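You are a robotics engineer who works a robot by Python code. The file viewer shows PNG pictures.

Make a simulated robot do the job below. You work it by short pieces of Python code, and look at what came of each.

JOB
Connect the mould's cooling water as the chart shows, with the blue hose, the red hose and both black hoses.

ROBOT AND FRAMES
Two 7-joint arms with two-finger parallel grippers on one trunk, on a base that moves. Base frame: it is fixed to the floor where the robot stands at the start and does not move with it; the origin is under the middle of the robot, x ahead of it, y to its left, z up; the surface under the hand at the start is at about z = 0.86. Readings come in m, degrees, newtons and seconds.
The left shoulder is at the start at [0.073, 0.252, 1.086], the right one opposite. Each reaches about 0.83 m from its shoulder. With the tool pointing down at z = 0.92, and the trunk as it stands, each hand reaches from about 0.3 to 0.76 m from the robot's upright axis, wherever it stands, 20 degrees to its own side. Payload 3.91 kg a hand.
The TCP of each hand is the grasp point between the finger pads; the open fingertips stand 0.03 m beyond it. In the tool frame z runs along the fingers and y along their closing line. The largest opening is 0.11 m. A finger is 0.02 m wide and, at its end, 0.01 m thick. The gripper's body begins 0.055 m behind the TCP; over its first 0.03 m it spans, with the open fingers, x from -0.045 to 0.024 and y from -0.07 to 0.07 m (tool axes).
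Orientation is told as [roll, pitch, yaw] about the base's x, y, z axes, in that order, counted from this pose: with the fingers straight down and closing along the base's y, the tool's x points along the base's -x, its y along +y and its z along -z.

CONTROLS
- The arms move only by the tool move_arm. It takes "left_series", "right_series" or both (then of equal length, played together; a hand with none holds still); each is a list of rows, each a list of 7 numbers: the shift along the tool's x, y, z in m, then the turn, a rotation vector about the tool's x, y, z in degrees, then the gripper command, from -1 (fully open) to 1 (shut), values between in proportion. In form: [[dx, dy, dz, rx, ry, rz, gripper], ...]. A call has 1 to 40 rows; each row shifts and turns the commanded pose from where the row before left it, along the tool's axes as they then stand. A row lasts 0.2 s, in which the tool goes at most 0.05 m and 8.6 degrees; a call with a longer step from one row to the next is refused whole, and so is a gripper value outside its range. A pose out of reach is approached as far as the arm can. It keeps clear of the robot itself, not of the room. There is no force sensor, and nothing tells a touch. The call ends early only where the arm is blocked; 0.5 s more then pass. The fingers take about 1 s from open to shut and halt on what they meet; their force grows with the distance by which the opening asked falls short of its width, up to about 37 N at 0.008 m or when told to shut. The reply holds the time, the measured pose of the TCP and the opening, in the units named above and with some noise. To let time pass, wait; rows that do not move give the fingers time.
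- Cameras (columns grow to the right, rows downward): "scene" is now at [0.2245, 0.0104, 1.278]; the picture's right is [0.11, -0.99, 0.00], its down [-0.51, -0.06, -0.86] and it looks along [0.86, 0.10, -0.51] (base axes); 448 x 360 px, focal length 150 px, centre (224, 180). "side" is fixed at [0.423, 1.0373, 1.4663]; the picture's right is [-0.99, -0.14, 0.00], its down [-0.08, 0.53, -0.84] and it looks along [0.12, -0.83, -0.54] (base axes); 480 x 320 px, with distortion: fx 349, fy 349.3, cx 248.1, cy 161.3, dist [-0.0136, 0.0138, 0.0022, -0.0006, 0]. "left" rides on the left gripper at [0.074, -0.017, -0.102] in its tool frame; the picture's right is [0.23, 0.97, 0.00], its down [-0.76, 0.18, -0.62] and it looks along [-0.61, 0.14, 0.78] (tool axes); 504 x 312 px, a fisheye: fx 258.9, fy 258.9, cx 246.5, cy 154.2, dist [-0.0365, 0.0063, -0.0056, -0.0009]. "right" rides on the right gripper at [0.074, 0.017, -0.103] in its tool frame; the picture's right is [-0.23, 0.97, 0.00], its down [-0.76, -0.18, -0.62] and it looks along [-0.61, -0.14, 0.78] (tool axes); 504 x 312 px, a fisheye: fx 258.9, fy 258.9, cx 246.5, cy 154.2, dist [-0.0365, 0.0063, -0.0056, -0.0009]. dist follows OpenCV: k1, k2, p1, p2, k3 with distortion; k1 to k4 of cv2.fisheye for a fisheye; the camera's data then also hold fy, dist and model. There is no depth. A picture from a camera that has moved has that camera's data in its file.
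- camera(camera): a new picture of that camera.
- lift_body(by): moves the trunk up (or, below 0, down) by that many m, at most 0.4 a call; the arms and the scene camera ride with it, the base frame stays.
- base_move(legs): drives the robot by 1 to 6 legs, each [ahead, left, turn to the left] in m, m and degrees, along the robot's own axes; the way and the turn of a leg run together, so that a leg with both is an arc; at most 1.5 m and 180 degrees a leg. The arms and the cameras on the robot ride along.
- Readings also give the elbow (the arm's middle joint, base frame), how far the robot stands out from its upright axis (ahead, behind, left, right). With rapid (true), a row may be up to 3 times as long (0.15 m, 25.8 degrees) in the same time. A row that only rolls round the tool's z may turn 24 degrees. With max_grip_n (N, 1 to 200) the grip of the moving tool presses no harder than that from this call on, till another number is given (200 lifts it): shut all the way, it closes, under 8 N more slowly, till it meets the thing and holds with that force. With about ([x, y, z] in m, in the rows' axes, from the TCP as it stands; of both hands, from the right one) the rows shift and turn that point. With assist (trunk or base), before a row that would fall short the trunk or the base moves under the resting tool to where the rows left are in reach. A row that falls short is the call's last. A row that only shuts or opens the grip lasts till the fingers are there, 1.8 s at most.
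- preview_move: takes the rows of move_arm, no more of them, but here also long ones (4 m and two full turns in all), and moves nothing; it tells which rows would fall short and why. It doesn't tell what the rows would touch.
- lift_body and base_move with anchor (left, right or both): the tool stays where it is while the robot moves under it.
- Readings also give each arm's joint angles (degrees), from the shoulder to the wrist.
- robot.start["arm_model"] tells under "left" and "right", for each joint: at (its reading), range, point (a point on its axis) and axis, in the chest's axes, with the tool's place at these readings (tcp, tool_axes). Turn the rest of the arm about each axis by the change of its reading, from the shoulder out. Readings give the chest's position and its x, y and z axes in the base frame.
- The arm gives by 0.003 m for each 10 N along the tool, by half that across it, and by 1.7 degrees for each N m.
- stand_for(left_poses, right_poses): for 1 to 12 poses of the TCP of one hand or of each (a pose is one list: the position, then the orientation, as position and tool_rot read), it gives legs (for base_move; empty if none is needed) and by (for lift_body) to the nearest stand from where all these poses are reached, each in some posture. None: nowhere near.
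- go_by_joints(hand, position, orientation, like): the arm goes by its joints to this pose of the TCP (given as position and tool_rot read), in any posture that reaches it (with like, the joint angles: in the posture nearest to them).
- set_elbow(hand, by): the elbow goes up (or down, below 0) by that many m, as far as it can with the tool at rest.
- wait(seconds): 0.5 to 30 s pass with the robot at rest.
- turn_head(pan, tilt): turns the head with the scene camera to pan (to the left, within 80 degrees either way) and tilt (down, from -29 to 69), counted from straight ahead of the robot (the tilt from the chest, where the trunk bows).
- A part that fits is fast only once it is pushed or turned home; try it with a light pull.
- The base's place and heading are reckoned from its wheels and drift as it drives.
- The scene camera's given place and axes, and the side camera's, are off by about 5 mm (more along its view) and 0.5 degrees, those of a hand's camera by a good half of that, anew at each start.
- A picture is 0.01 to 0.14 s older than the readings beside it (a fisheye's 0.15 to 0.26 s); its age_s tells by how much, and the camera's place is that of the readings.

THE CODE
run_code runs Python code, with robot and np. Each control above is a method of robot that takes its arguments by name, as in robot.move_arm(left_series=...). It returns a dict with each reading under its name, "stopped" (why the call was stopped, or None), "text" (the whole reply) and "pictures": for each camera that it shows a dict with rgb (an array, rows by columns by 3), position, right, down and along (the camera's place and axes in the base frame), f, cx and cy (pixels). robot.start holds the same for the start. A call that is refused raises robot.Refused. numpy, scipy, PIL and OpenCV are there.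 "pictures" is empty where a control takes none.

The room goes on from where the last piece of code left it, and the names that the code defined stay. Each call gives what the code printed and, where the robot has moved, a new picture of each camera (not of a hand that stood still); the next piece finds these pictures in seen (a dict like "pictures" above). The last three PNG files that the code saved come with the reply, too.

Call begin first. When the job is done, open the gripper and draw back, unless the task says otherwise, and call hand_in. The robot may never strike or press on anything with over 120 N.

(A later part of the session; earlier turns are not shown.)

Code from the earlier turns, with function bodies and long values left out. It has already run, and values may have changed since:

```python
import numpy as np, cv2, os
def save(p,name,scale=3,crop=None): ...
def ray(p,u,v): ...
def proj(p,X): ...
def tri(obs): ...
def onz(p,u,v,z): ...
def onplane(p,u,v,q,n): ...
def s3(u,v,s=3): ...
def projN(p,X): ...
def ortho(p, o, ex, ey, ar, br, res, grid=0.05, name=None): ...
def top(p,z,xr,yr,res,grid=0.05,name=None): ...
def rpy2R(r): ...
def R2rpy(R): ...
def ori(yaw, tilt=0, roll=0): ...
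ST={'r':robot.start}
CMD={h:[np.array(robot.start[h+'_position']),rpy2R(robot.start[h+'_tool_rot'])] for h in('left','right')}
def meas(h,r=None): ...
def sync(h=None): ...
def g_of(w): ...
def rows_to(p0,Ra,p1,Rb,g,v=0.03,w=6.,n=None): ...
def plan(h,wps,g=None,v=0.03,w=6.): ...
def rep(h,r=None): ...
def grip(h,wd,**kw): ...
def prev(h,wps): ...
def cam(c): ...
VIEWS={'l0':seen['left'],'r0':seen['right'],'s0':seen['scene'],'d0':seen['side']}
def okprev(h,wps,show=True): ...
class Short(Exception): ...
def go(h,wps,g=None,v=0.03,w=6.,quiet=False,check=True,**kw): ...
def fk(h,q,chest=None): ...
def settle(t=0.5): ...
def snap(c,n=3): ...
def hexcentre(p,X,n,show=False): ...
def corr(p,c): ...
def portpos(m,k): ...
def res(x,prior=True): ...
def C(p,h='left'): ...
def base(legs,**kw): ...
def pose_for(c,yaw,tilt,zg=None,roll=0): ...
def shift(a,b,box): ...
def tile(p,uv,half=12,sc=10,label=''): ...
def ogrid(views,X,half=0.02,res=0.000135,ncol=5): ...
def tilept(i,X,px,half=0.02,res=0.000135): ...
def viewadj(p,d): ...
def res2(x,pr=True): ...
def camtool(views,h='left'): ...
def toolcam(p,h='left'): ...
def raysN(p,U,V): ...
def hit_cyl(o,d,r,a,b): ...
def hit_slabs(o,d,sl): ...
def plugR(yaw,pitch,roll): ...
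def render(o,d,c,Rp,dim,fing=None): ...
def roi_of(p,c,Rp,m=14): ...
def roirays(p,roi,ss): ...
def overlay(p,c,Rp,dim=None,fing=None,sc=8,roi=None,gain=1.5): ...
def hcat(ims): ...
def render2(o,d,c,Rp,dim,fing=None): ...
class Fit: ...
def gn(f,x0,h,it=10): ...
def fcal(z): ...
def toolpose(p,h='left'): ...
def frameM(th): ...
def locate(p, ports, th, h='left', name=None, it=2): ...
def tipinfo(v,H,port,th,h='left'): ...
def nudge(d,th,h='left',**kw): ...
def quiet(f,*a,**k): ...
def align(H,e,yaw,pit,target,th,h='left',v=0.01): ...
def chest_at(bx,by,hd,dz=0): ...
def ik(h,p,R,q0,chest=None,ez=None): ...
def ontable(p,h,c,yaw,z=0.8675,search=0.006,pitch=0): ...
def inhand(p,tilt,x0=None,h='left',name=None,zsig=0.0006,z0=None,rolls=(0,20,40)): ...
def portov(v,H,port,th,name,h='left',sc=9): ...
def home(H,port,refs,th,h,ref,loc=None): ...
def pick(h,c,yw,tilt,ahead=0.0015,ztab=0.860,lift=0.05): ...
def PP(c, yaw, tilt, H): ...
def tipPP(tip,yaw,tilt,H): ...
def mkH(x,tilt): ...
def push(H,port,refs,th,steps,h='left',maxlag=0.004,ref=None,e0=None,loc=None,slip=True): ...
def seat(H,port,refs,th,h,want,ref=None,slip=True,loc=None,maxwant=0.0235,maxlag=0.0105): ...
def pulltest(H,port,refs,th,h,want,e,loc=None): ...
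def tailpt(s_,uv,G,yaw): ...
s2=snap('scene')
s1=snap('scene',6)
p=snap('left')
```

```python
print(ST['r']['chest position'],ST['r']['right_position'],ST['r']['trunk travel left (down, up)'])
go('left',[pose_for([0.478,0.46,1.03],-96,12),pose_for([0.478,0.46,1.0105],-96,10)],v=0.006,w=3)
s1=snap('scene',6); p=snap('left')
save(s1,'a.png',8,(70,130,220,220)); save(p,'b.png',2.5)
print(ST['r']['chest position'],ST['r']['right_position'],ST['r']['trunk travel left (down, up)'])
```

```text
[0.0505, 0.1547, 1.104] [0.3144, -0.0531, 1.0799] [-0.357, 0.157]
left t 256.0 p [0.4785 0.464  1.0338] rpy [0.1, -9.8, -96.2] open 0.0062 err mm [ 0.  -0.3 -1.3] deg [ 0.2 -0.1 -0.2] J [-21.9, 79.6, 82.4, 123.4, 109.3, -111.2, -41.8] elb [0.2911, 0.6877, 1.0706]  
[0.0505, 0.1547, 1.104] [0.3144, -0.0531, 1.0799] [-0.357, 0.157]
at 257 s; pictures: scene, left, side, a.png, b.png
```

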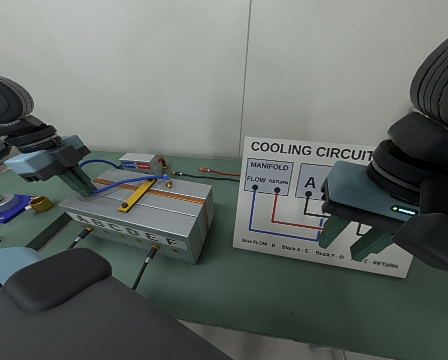

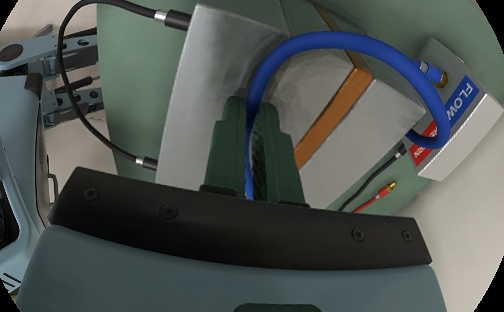

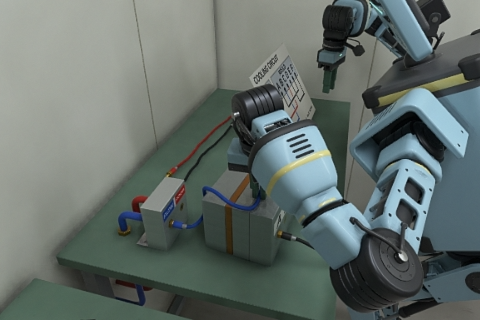

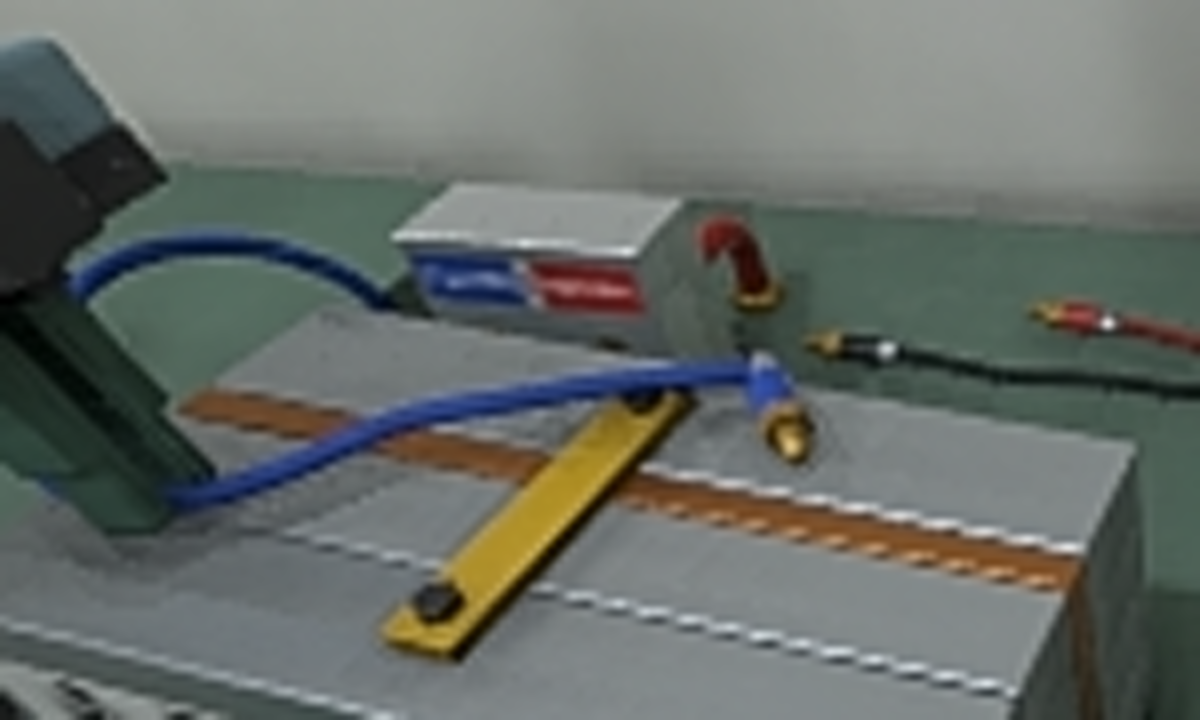

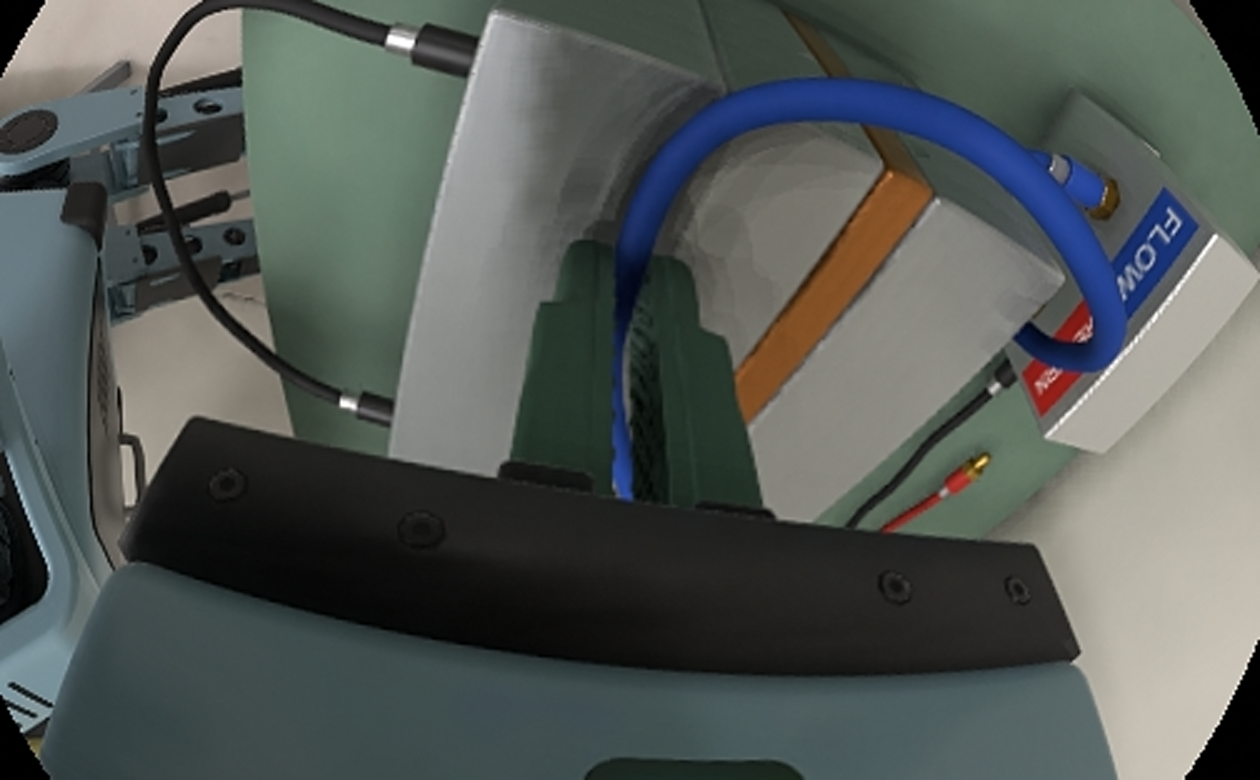

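```python
grip('left',0.014,max_grip_n=200); settle(1.0); s1=snap('scene',4)
grip('left',0.03); settle(1.0); s2=snap('scene',4)
save(np.vstack([s1['rgb'][130:220,60:230],s2['rgb'][130:220,60:230]]),'a.png',6)
```

```text
left t 257.8 p [0.4785 0.4641 1.0342] rpy [0.1, -9.8, -96.2] open 0.0144 err mm [ 0.  -0.2 -0.9] deg [ 0.2 -0.1 -0.2] J [-21.9, 79.6, 82.5, 123.4, 109.3, -111.3, -41.8] elb [0.2911, 0.6877, 1.0706]  
left t 260.1 p [0.4785 0.464  1.0343] rpy [0.1, -9.8, -96.2] open 0.0304 err mm [ 0.  -0.3 -0.8] deg [ 0.2 -0.1 -0.2] J [-21.8, 79.6, 82.5, 123.4, 109.3, -111.3, -41.8] elb [0.2911, 0.6877, 1.0706]
at 262 s; pictures: scene, left, side, a.png
```

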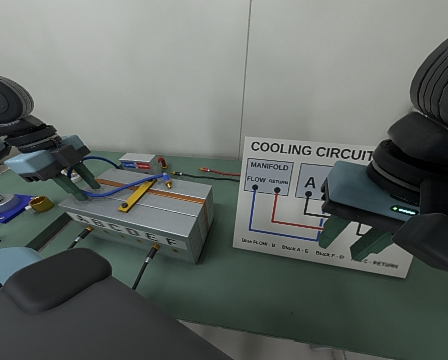

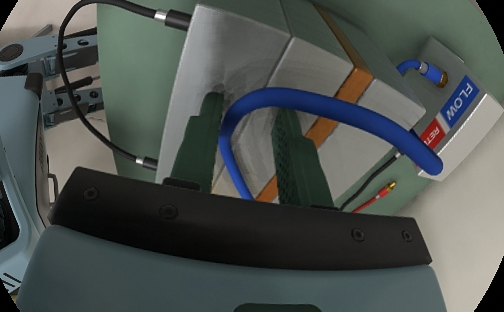

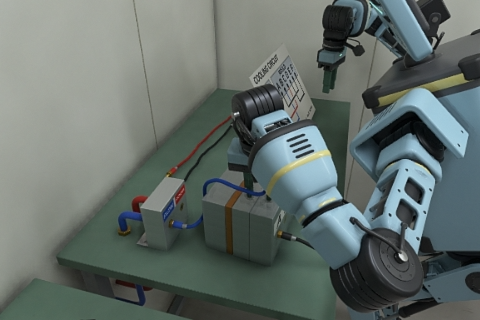

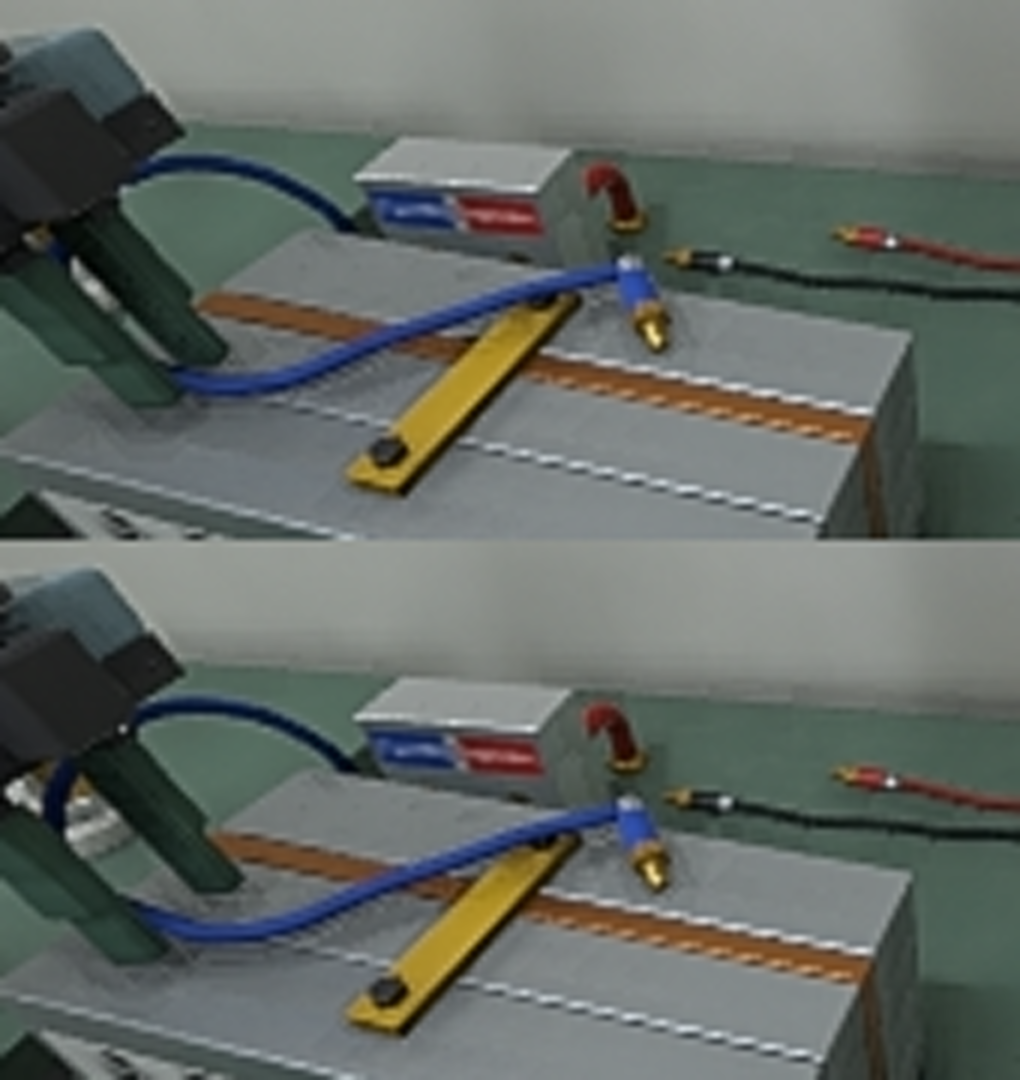

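```python
grip('left',0.06); settle(0.5)
r=robot.set_elbow(hand='left',by=0.12); ST['r']=r; rep('left'); print(r['text'][-200:])
go('left',[(CMD['left'][0]+[0,0.01,0.09],None)],v=0.015)
go('left',[([0.52,0.36,1.13],ori(-130,12))],v=0.02,g=-1.)
p=snap('left'); VIEWS['bt1']=p; save(p,'a.png',3)
top(C(p),1.0075,(0.40,0.64),(0.18,0.52),0.0003,0.02,'b.png');
```

```text
left t 262.4 p [0.4785 0.464  1.0343] rpy [0.1, -9.8, -96.2] open 0.0596 err mm [ 0.  -0.3 -0.8] deg [ 0.2 -0.1 -0.2] J [-21.8, 79.6, 82.5, 123.4, 109.3, -111.3, -41.8] elb [0.2911, 0.6877, 1.0706]  
left t 264.9 p [0.4787 0.4639 1.0341] rpy [0.1, -9.8, -96.2] open 0.0596 err mm [ 0.2 -0.4 -1. ] deg [ 0.2 -0.1 -0.2] J [-56.1, 78.6, 110.9, 123.7, 111.1, -104.1, -44.5] elb [0.2733, 0.6945, 1.1049]  
ands out: [0.441, 0.303, 0.65, 0.445]
chest position: [0.0502, 0.1545, 1.1093]
chest axes: [[0.787, -0.3634, -0.4986], [0.4192, 0.9079, -0.0001], [0.4527, -0.209, 0.8668]]
head pan, tilt: [24.9, 40.0]
PREVIEW 2 rows: left hand would fall short: row 2 (row 2: joint 1, 6 at its end (1 is at the shoulder); short by 0.018 m and 0.0 degrees; another posture of the arm reaches the last pose; with assist the robot looks for a place from which the rows are in reach)
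Traceback (most recent call last):
  File "code68", line 4, in <module>
    go('left',[(CMD['left'][0]+[0,0.01,0.09],None)],v=0.015)
    ~~^^^^^^^^^^^^^^^^^^^^^^^^^^^^^^^^^^^^^^^^^^^^^^^^^^^^^^
  File "code8", line 15, in go
    if check and not okprev(h,wps): raise Short('not in reach')
                                    ^^^^^^^^^^^^^^^^^^^^^^^^^^^
Short: not in reach
at 265 s; pictures: scene, left, side
```

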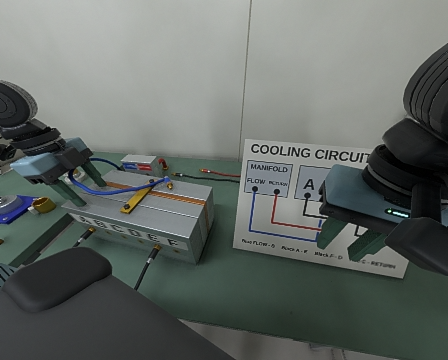

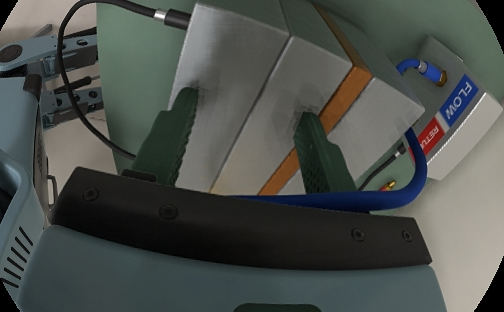

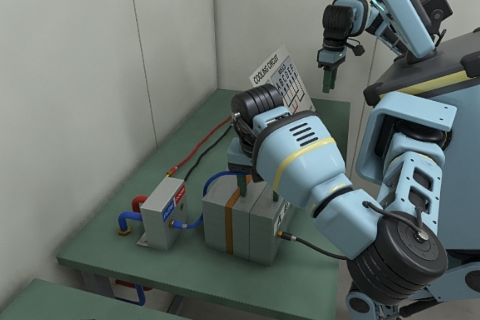

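```python
r=robot.set_elbow(hand='left',by=-0.04); ST['r']=r; rep('left'); sync('right')
p0=CMD['left'][0]
for wps in ([(p0+[0,0.03,0.06],ori(-96,25))],[(p0+[0,0.03,0.06],ori(-96,25)),(p0+[0.06,0.0,0.11],ori(-96,30))],[(p0+[0,0.03,0.06],ori(-96,25)),(p0+[0.06,0.0,0.11],ori(-96,30)),([0.56,0.35,1.14],ori(-110,20))]):
    print(okprev('left',wps))
save(snap('scene',4),'a.png',8,(30,120,220,220))
```

```text
left t 267.3 p [0.4789 0.4638 1.0341] rpy [0.1, -9.8, -96.2] open 0.0596 err mm [ 0.4 -0.5 -1. ] deg [ 0.2 -0.1 -0.2] J [-23.7, 79.8, 84.5, 123.3, 109.6, -111.1, -41.8] elb [0.2924, 0.6861, 1.0717]  
True
True
True
at 268 s; pictures: scene, side, a.png
```

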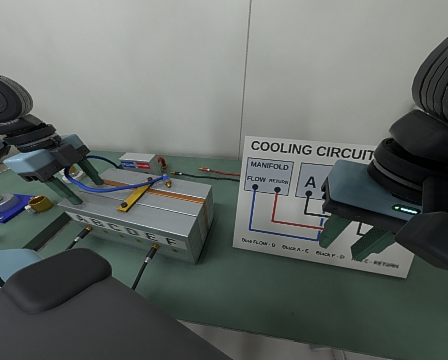

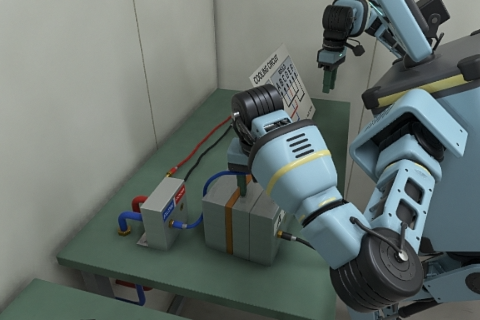

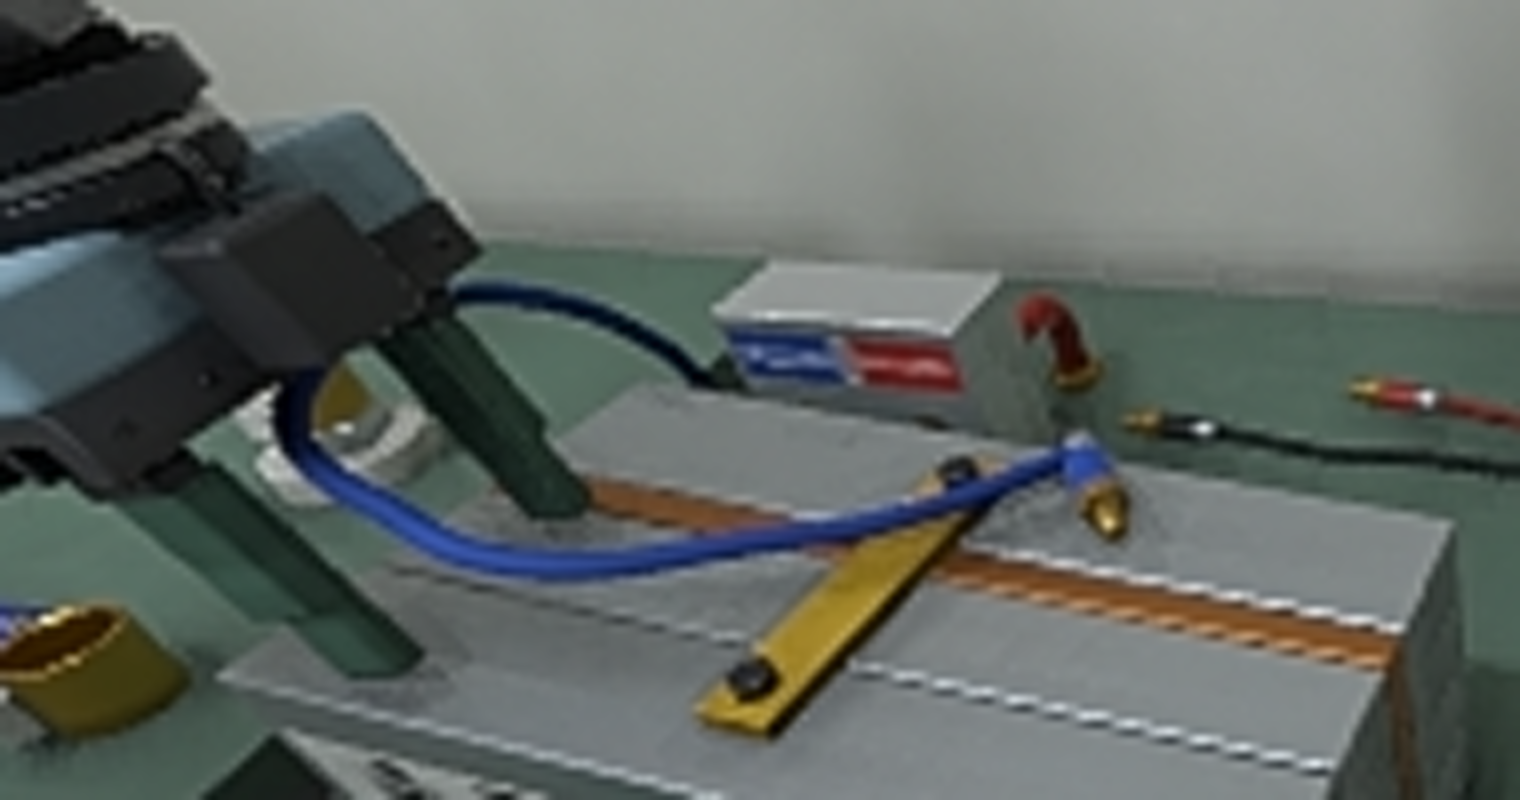

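```python
p0=CMD['left'][0].copy(); fr=[]
for d,t in [([0.01,-0.02,0.02],15),([0.02,-0.045,0.04],20),([0.03,-0.065,0.06],22)]:
    go('left',[(p0+d,ori(-96,t))],v=0.006,w=3); fr.append(snap('scene',3)['rgb'][110:220,30:230])
save(np.vstack(fr),'a.png',4.5)
```

```text
left t 269.5 p [0.4872 0.4452 1.054 ] rpy [-0.1, -14.8, -96.2] open 0.0596 err mm [-1.3  0.9 -1.1] deg [ 0.2  0.1 -0.2] J [-22.4, 82.8, 84.5, 120.4, 114.0, -108.2, -40.2] elb [0.3041, 0.6789, 1.0831]  
left t 271.5 p [0.4975 0.4204 1.0743] rpy [0.0, -19.6, -96.2] open 0.0596 err mm [-1.   1.1 -0.8] deg [ 0.4 -0.  -0.2] J [-21.3, 86.6, 84.2, 117.3, 118.0, -104.6, -38.4] elb [0.325, 0.6761, 1.0985]  
left t 273.4 p [0.5097 0.4006 1.0946] rpy [-0.2, -21.8, -96.0] open 0.0596 err mm [ 1.2  1.3 -0.5] deg [ 0.2  0.2 -0.1] J [-20.4, 91.0, 84.1, 113.9, 120.5, -103.0, -36.6] elb [0.3359, 0.6656, 1.1109]
at 274 s; pictures: scene, left, side, a.png
```

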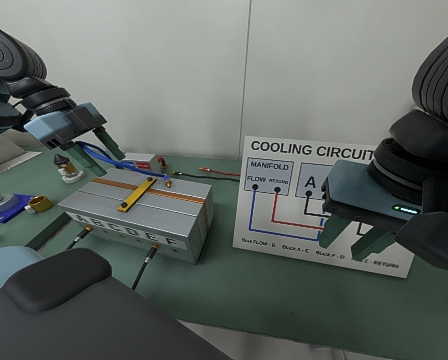

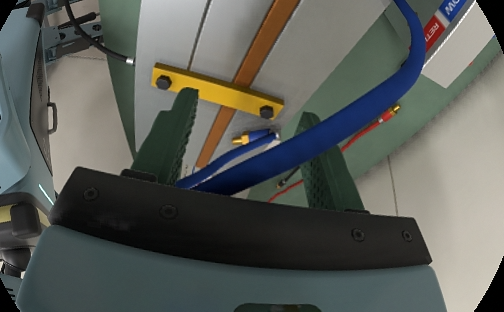

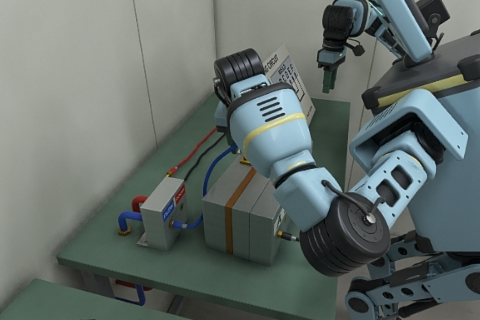

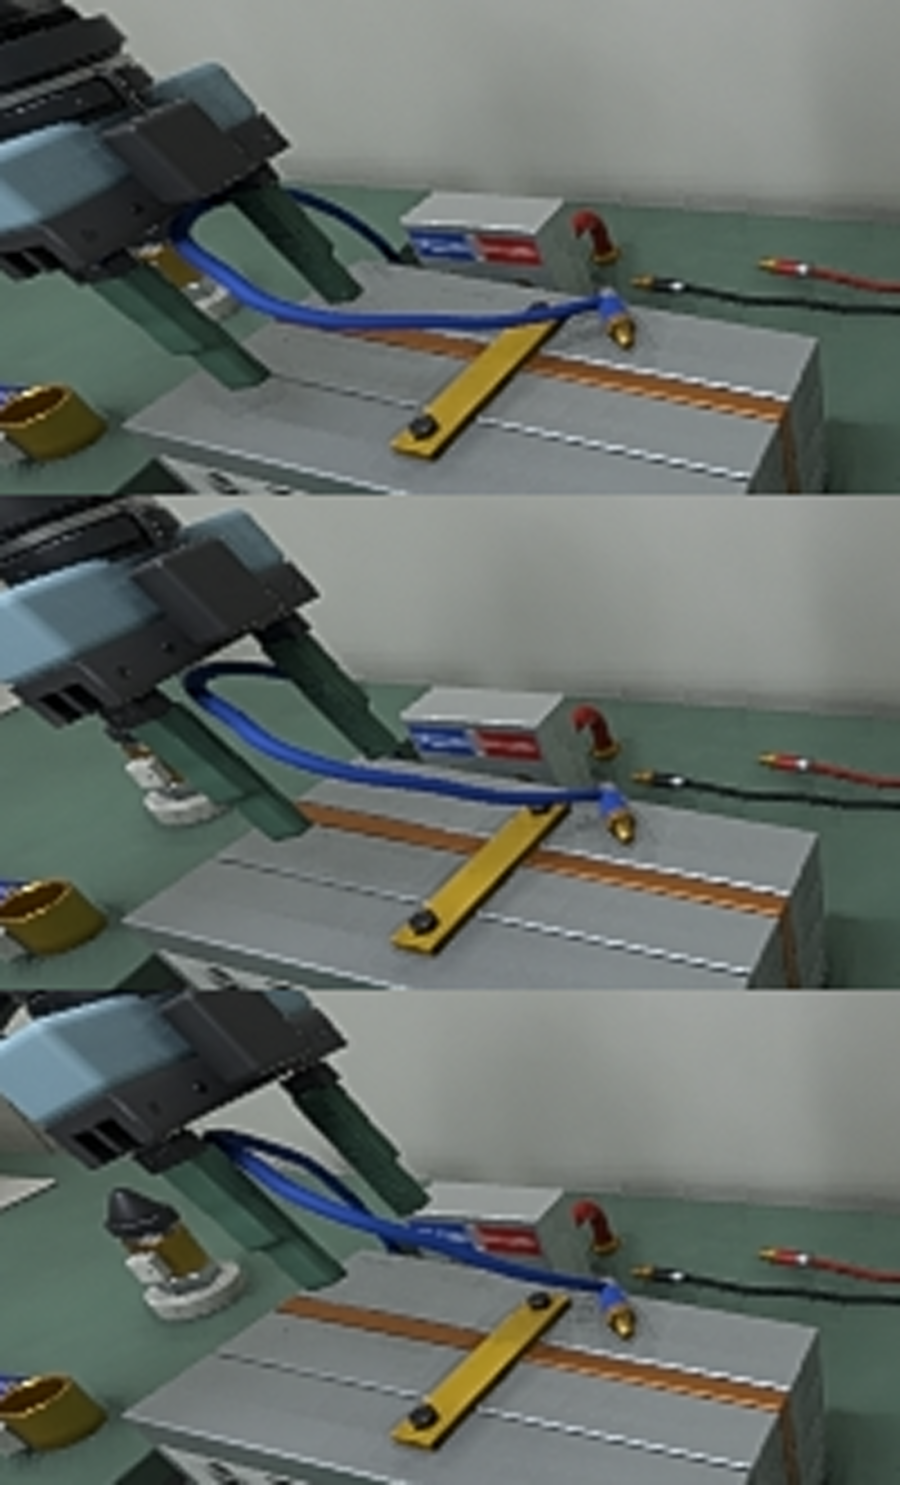

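```python
p0=CMD['left'][0].copy(); fr=[]
for d,t in [([0.01,-0.01,0.03],25),([0.02,-0.015,0.06],28),([0.03,-0.02,0.095],30)]:
    go('left',[(p0+d,ori(-96,t))],v=0.008,w=3); fr.append(snap('scene',3)['rgb'][90:220,30:230])
save(np.vstack(fr),'a.png',3.5); p=snap('left'); save(p,'b.png',3)
```

```text
left t 275.4 p [0.5179 0.3885 1.1239] rpy [-0.4, -24.7, -95.9] open 0.0596 err mm [-0.6 -0.8 -1.2] deg [ 0.3  0.3 -0.1] J [-18.6, 94.7, 84.6, 109.2, 123.7, -103.1, -36.1] elb [0.3507, 0.6553, 1.1247]  
left t 277.3 p [0.5278 0.3855 1.1546] rpy [-0.1, -27.7, -96.1] open 0.0596 err mm [-0.7  1.2 -0.5] deg [ 0.3  0.1 -0.1] J [-16.7, 97.9, 85.2, 103.7, 126.3, -103.7, -36.5] elb [0.3609, 0.6478, 1.141]  
left t 279.3 p [0.539  0.3798 1.1901] rpy [0.1, -29.9, -96.2] open 0.0596 err mm [ 0.5  0.5 -0. ] deg [ 0.1 -0.1 -0.2] J [-14.7, 102.1, 85.6, 97.0, 128.6, -105.1, -36.8] elb [0.372, 0.6335, 1.1618]
at 281 s; pictures: scene, left, side, a.png, b.png
```

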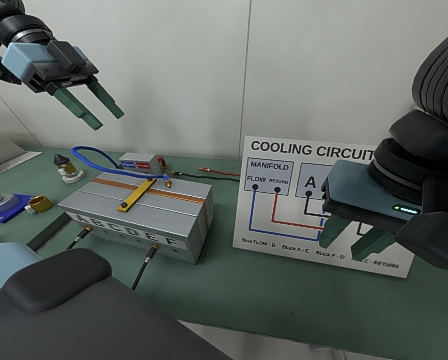

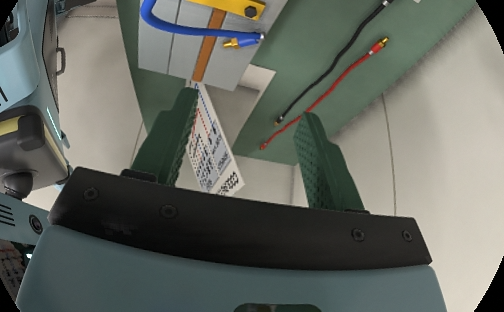

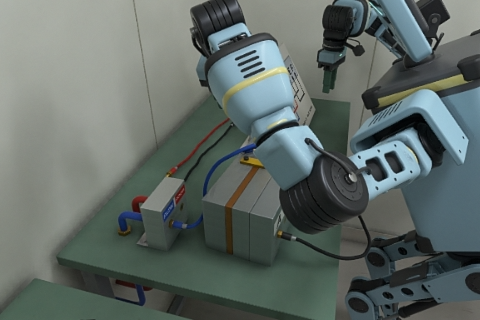

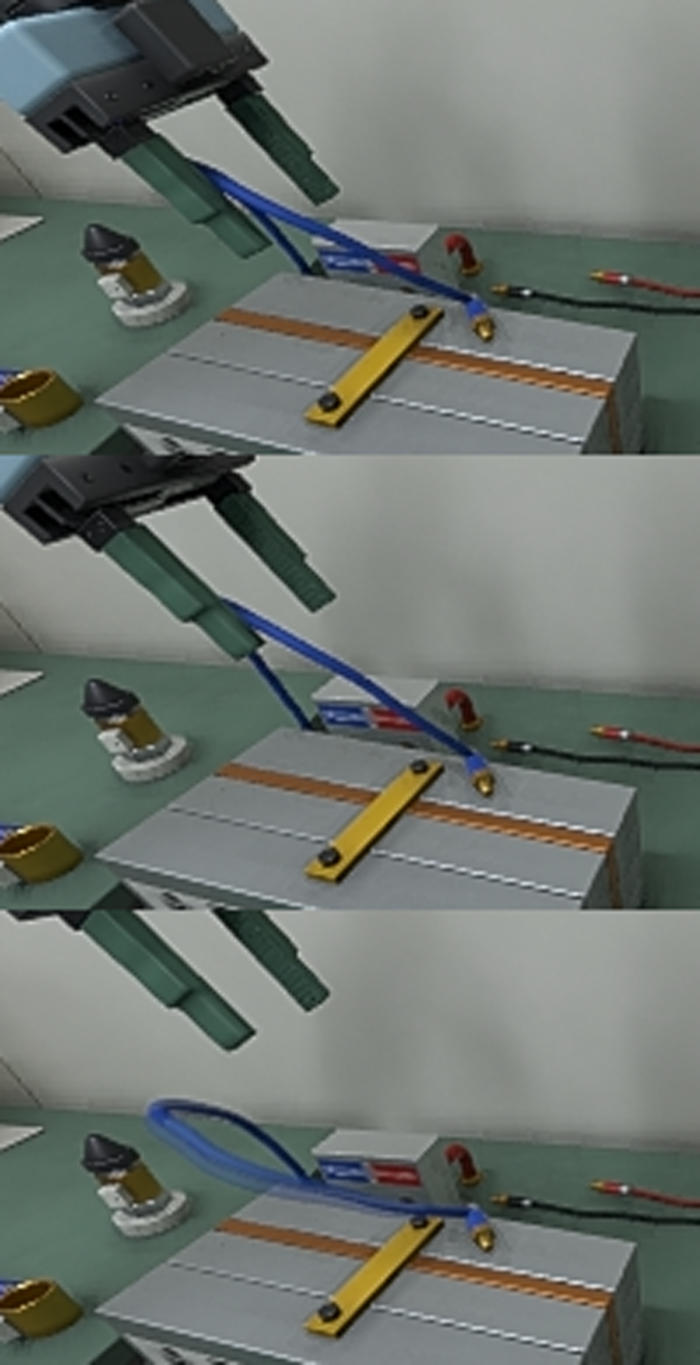

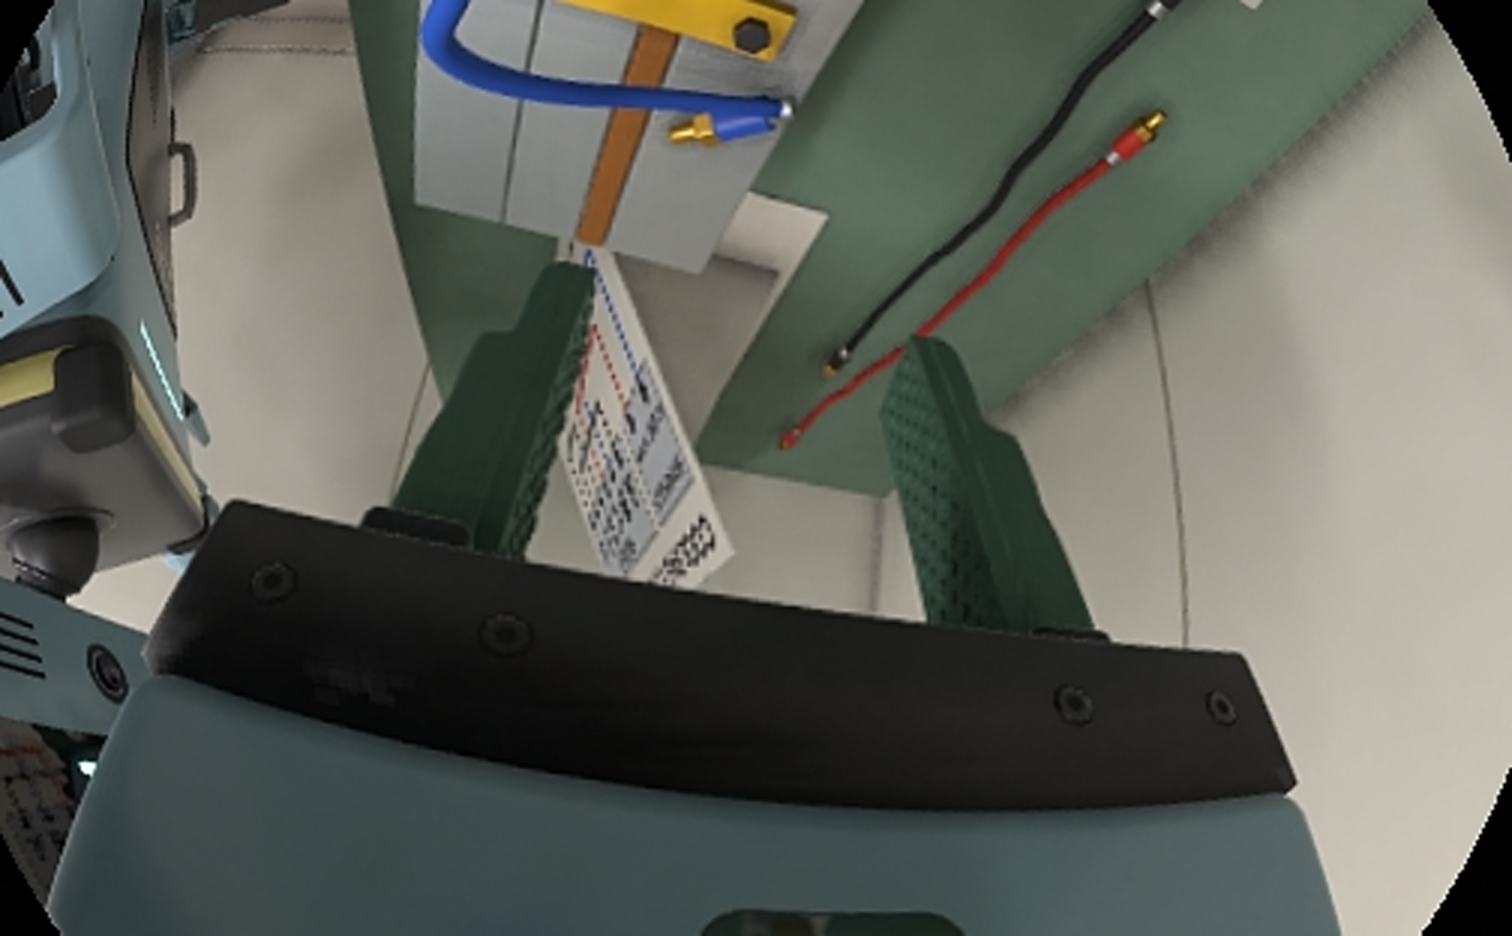

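```python
settle(2.0)
BV=[]
for q in [([0.55,0.27,1.15],ori(-110,5)),([0.55,0.24,1.13],ori(-160,5))]:
    try:
        go('left',[q],v=0.02); BV.append(snap('left'))
    except Short as e: print(e)
save(np.vstack([p['rgb'][:200] for p in BV]),'a.png',3)
```

```text
left t 284.5 p [0.5494 0.2726 1.1487] rpy [0.0, -4.8, -110.2] open 0.0596 err mm [-0.6  2.6 -1.3] deg [ 0.2 -0.1 -0.2] J [-18.7, 123.6, 78.4, 98.7, 119.5, -105.3, -40.0] elb [0.4265, 0.5459, 1.2251]  
left t 287.2 p [0.5522 0.2407 1.1278] rpy [-0.2, -4.9, -160.3] open 0.0596 err mm [ 2.2  0.7 -2.2] deg [ 0.2 -0.  -0.3] J [-21.4, 129.1, 76.8, 96.4, 120.7, -104.1, -88.3] elb [0.445, 0.5162, 1.2289]
at 288 s; pictures: scene, left, side, a.png
```

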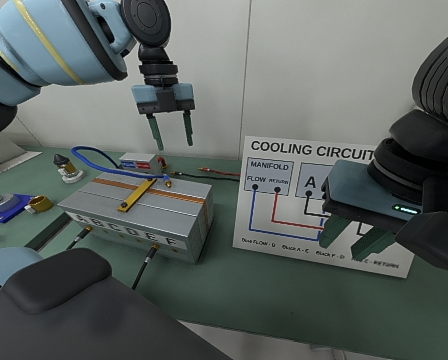

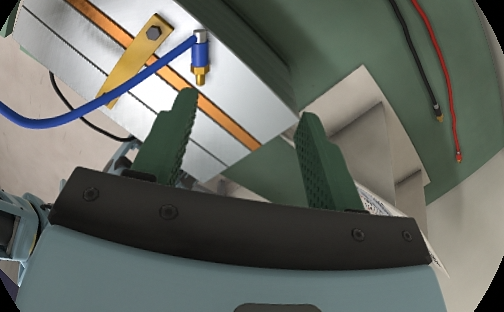

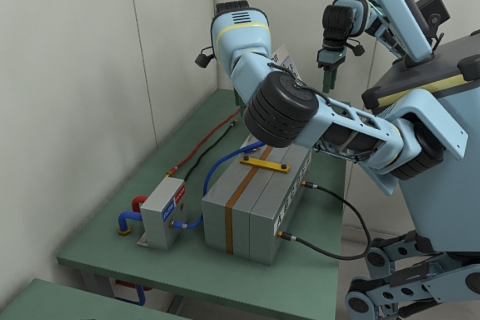

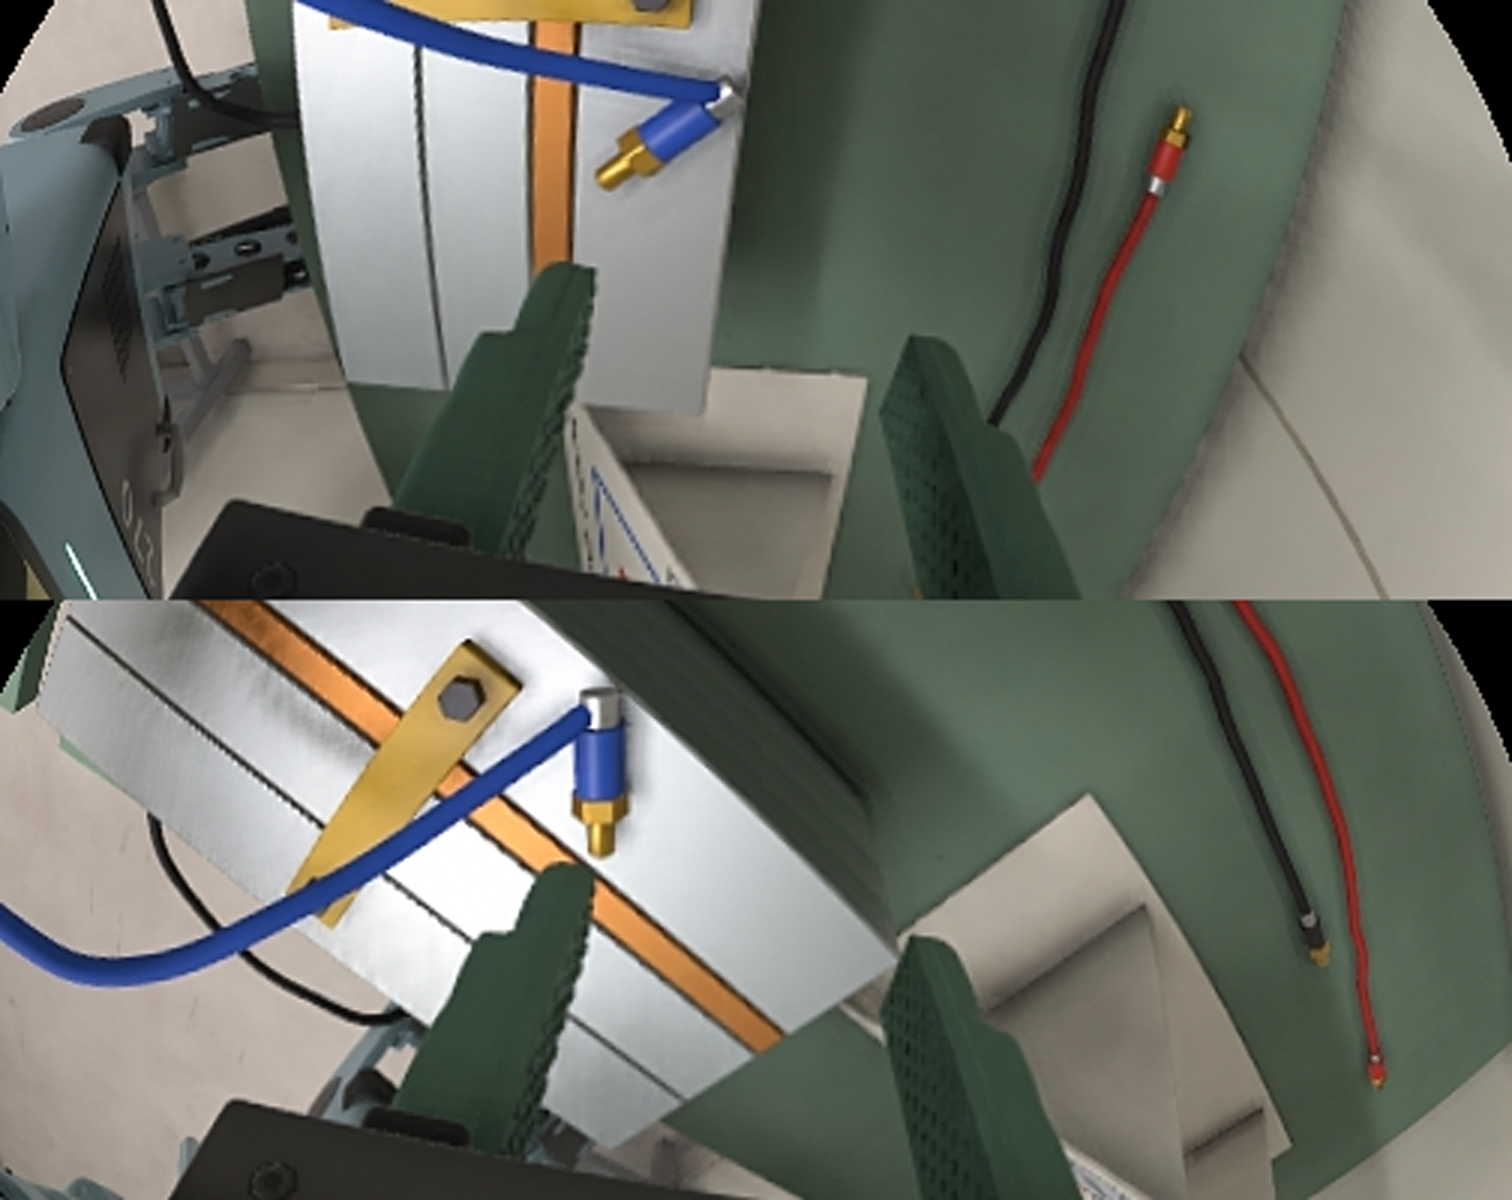

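```python
V0,V1=C(BV[0]),C(BV[1])
a=tri([(V0,*s3(603,182)),(V1,*s3(600,852-600))]); b=tri([(V0,*s3(728,97)),(V1,*s3(600,703-600))]); print(a,b)
a,b=a[0],b[0]; yw=np.degrees(np.arctan2(*(a-b)[1::-1])); c=b+(a-b)/np.linalg.norm(a-b)*0.018; print(c,yw)
ims=[]
for p in BV:
    c_,y_,r_,im=ontable(p,'left',c,yw,z=1.0075,search=0.004); ims.append(im)
save(hcat(ims),'a.png',1)
line0=np.array([(715,94),(650,83),(560,66),(480,47),(400,27),(330,2)],float)
dense=np.concatenate([np.linspace(line0[i],line0[i+1],30) for i in range(5)])
for q in [(575,720),(540,745),(500,772),(450,808),(400,842),(350,872),(300,900)]:
    best=min((tri([(V0,*s3(*d)),(V1,*s3(q[0],q[1]-600))]) for d in dense),key=lambda t:t[1][0]); print(q,best)
cB,yB=c_,y_
```

```text
(array([0.5012, 0.2665, 1.0143]), [0.0001, 0.0001]) (array([0.5443, 0.2892, 1.0148]), [0.0, 0.0])
[0.5283 0.2808 1.0146] -152.1969865800257
plug on table [0.5272 0.2806 1.0075] yaw -148.7 roll 19 cost 16972
plug on table [0.5259 0.2819 1.0075] yaw -149.4 roll 12 cost 17436
(575, 720) (array([0.5378, 0.2928, 1.0188]), [0.0, 0.0])
(540, 745) (array([0.5293, 0.2978, 1.0257]), [0.0, 0.0])
(500, 772) (array([0.5214, 0.3036, 1.0352]), [0.0001, 0.0001])
(450, 808) (array([0.5088, 0.3112, 1.0424]), [0.0, 0.0])
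(400, 842) (array([0.4978, 0.3193, 1.051 ]), [0.0001, 0.0001])
(350, 872) (array([0.4911, 0.3273, 1.0631]), [0.0, 0.0])
(300, 900) (array([0.4878, 0.3345, 1.0776]), [0.0, 0.0])
at 288 s; pictures: a.png
```

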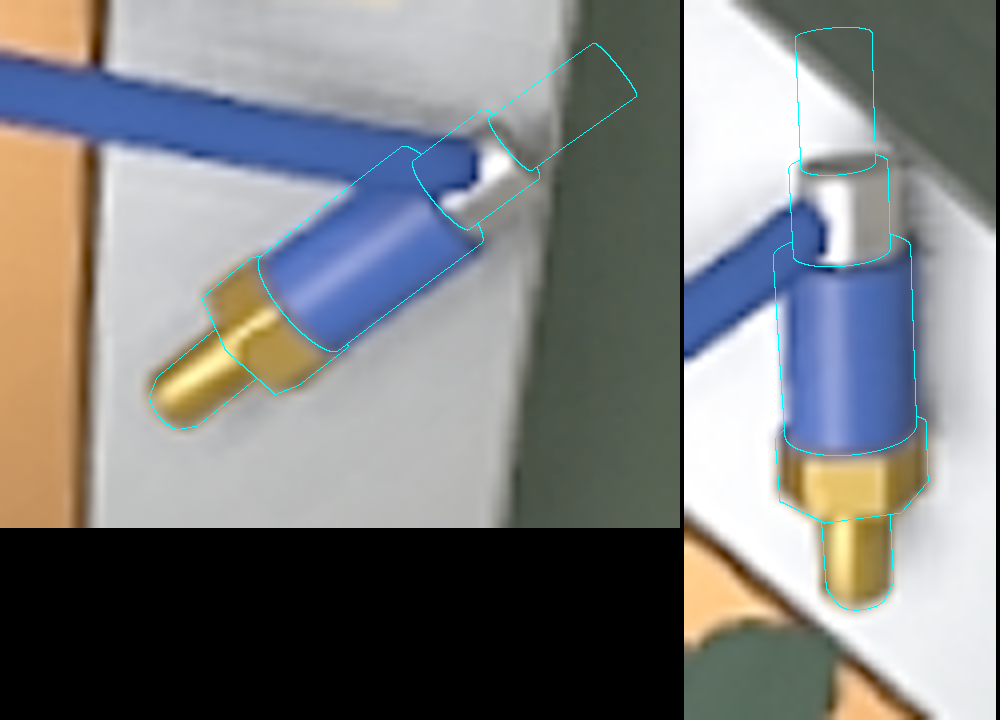

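```python
cB=np.array([0.5265,0.2812,1.0085]); yB=-149.
ax=plugR(yB,0,0)[:,0]; g=cB+ax*0.017
go('left',[pose_for([g[0],g[1],1.075],yB,0)],g=g_of(0.03),v=0.012)
go('left',[pose_for([g[0],g[1],1.04],yB,0)],v=0.008)
p=snap('left'); c_,y_,r_,im=ontable(p,'left',cB,yB,z=1.008,search=0.004); pt,Rt=toolpose(p); print((pt-CMD['left'][0])*1000)
save(im,'a.png',1); save(p,'b.png',3)
```

```text
left t 289.2 p [0.5108 0.273  1.1006] rpy [-0.1, 0.1, -149.1] open 0.0304 err mm [-1.1  0.6  0.6] deg [ 0.1 -0.  -0.1] J [-17.2, 120.8, 73.8, 112.6, 117.4, -101.1, -71.3] elb [0.4224, 0.5596, 1.2186]  
left t 290.6 p [0.5115 0.2731 1.0635] rpy [-0.2, 0.1, -149.2] open 0.0304 err mm [-0.4  0.7 -1.5] deg [ 0.2  0.  -0.2] J [-19.5, 119.1, 71.2, 116.2, 114.2, -97.0, -70.8] elb [0.4265, 0.5663, 1.2071]  
plug on table [0.5275 0.2816 1.008 ] yaw -150.6 roll 19 cost 10352
[-0.8651  1.6129 -2.1163]
at 291 s; pictures: scene, left, side, a.png, b.png
```

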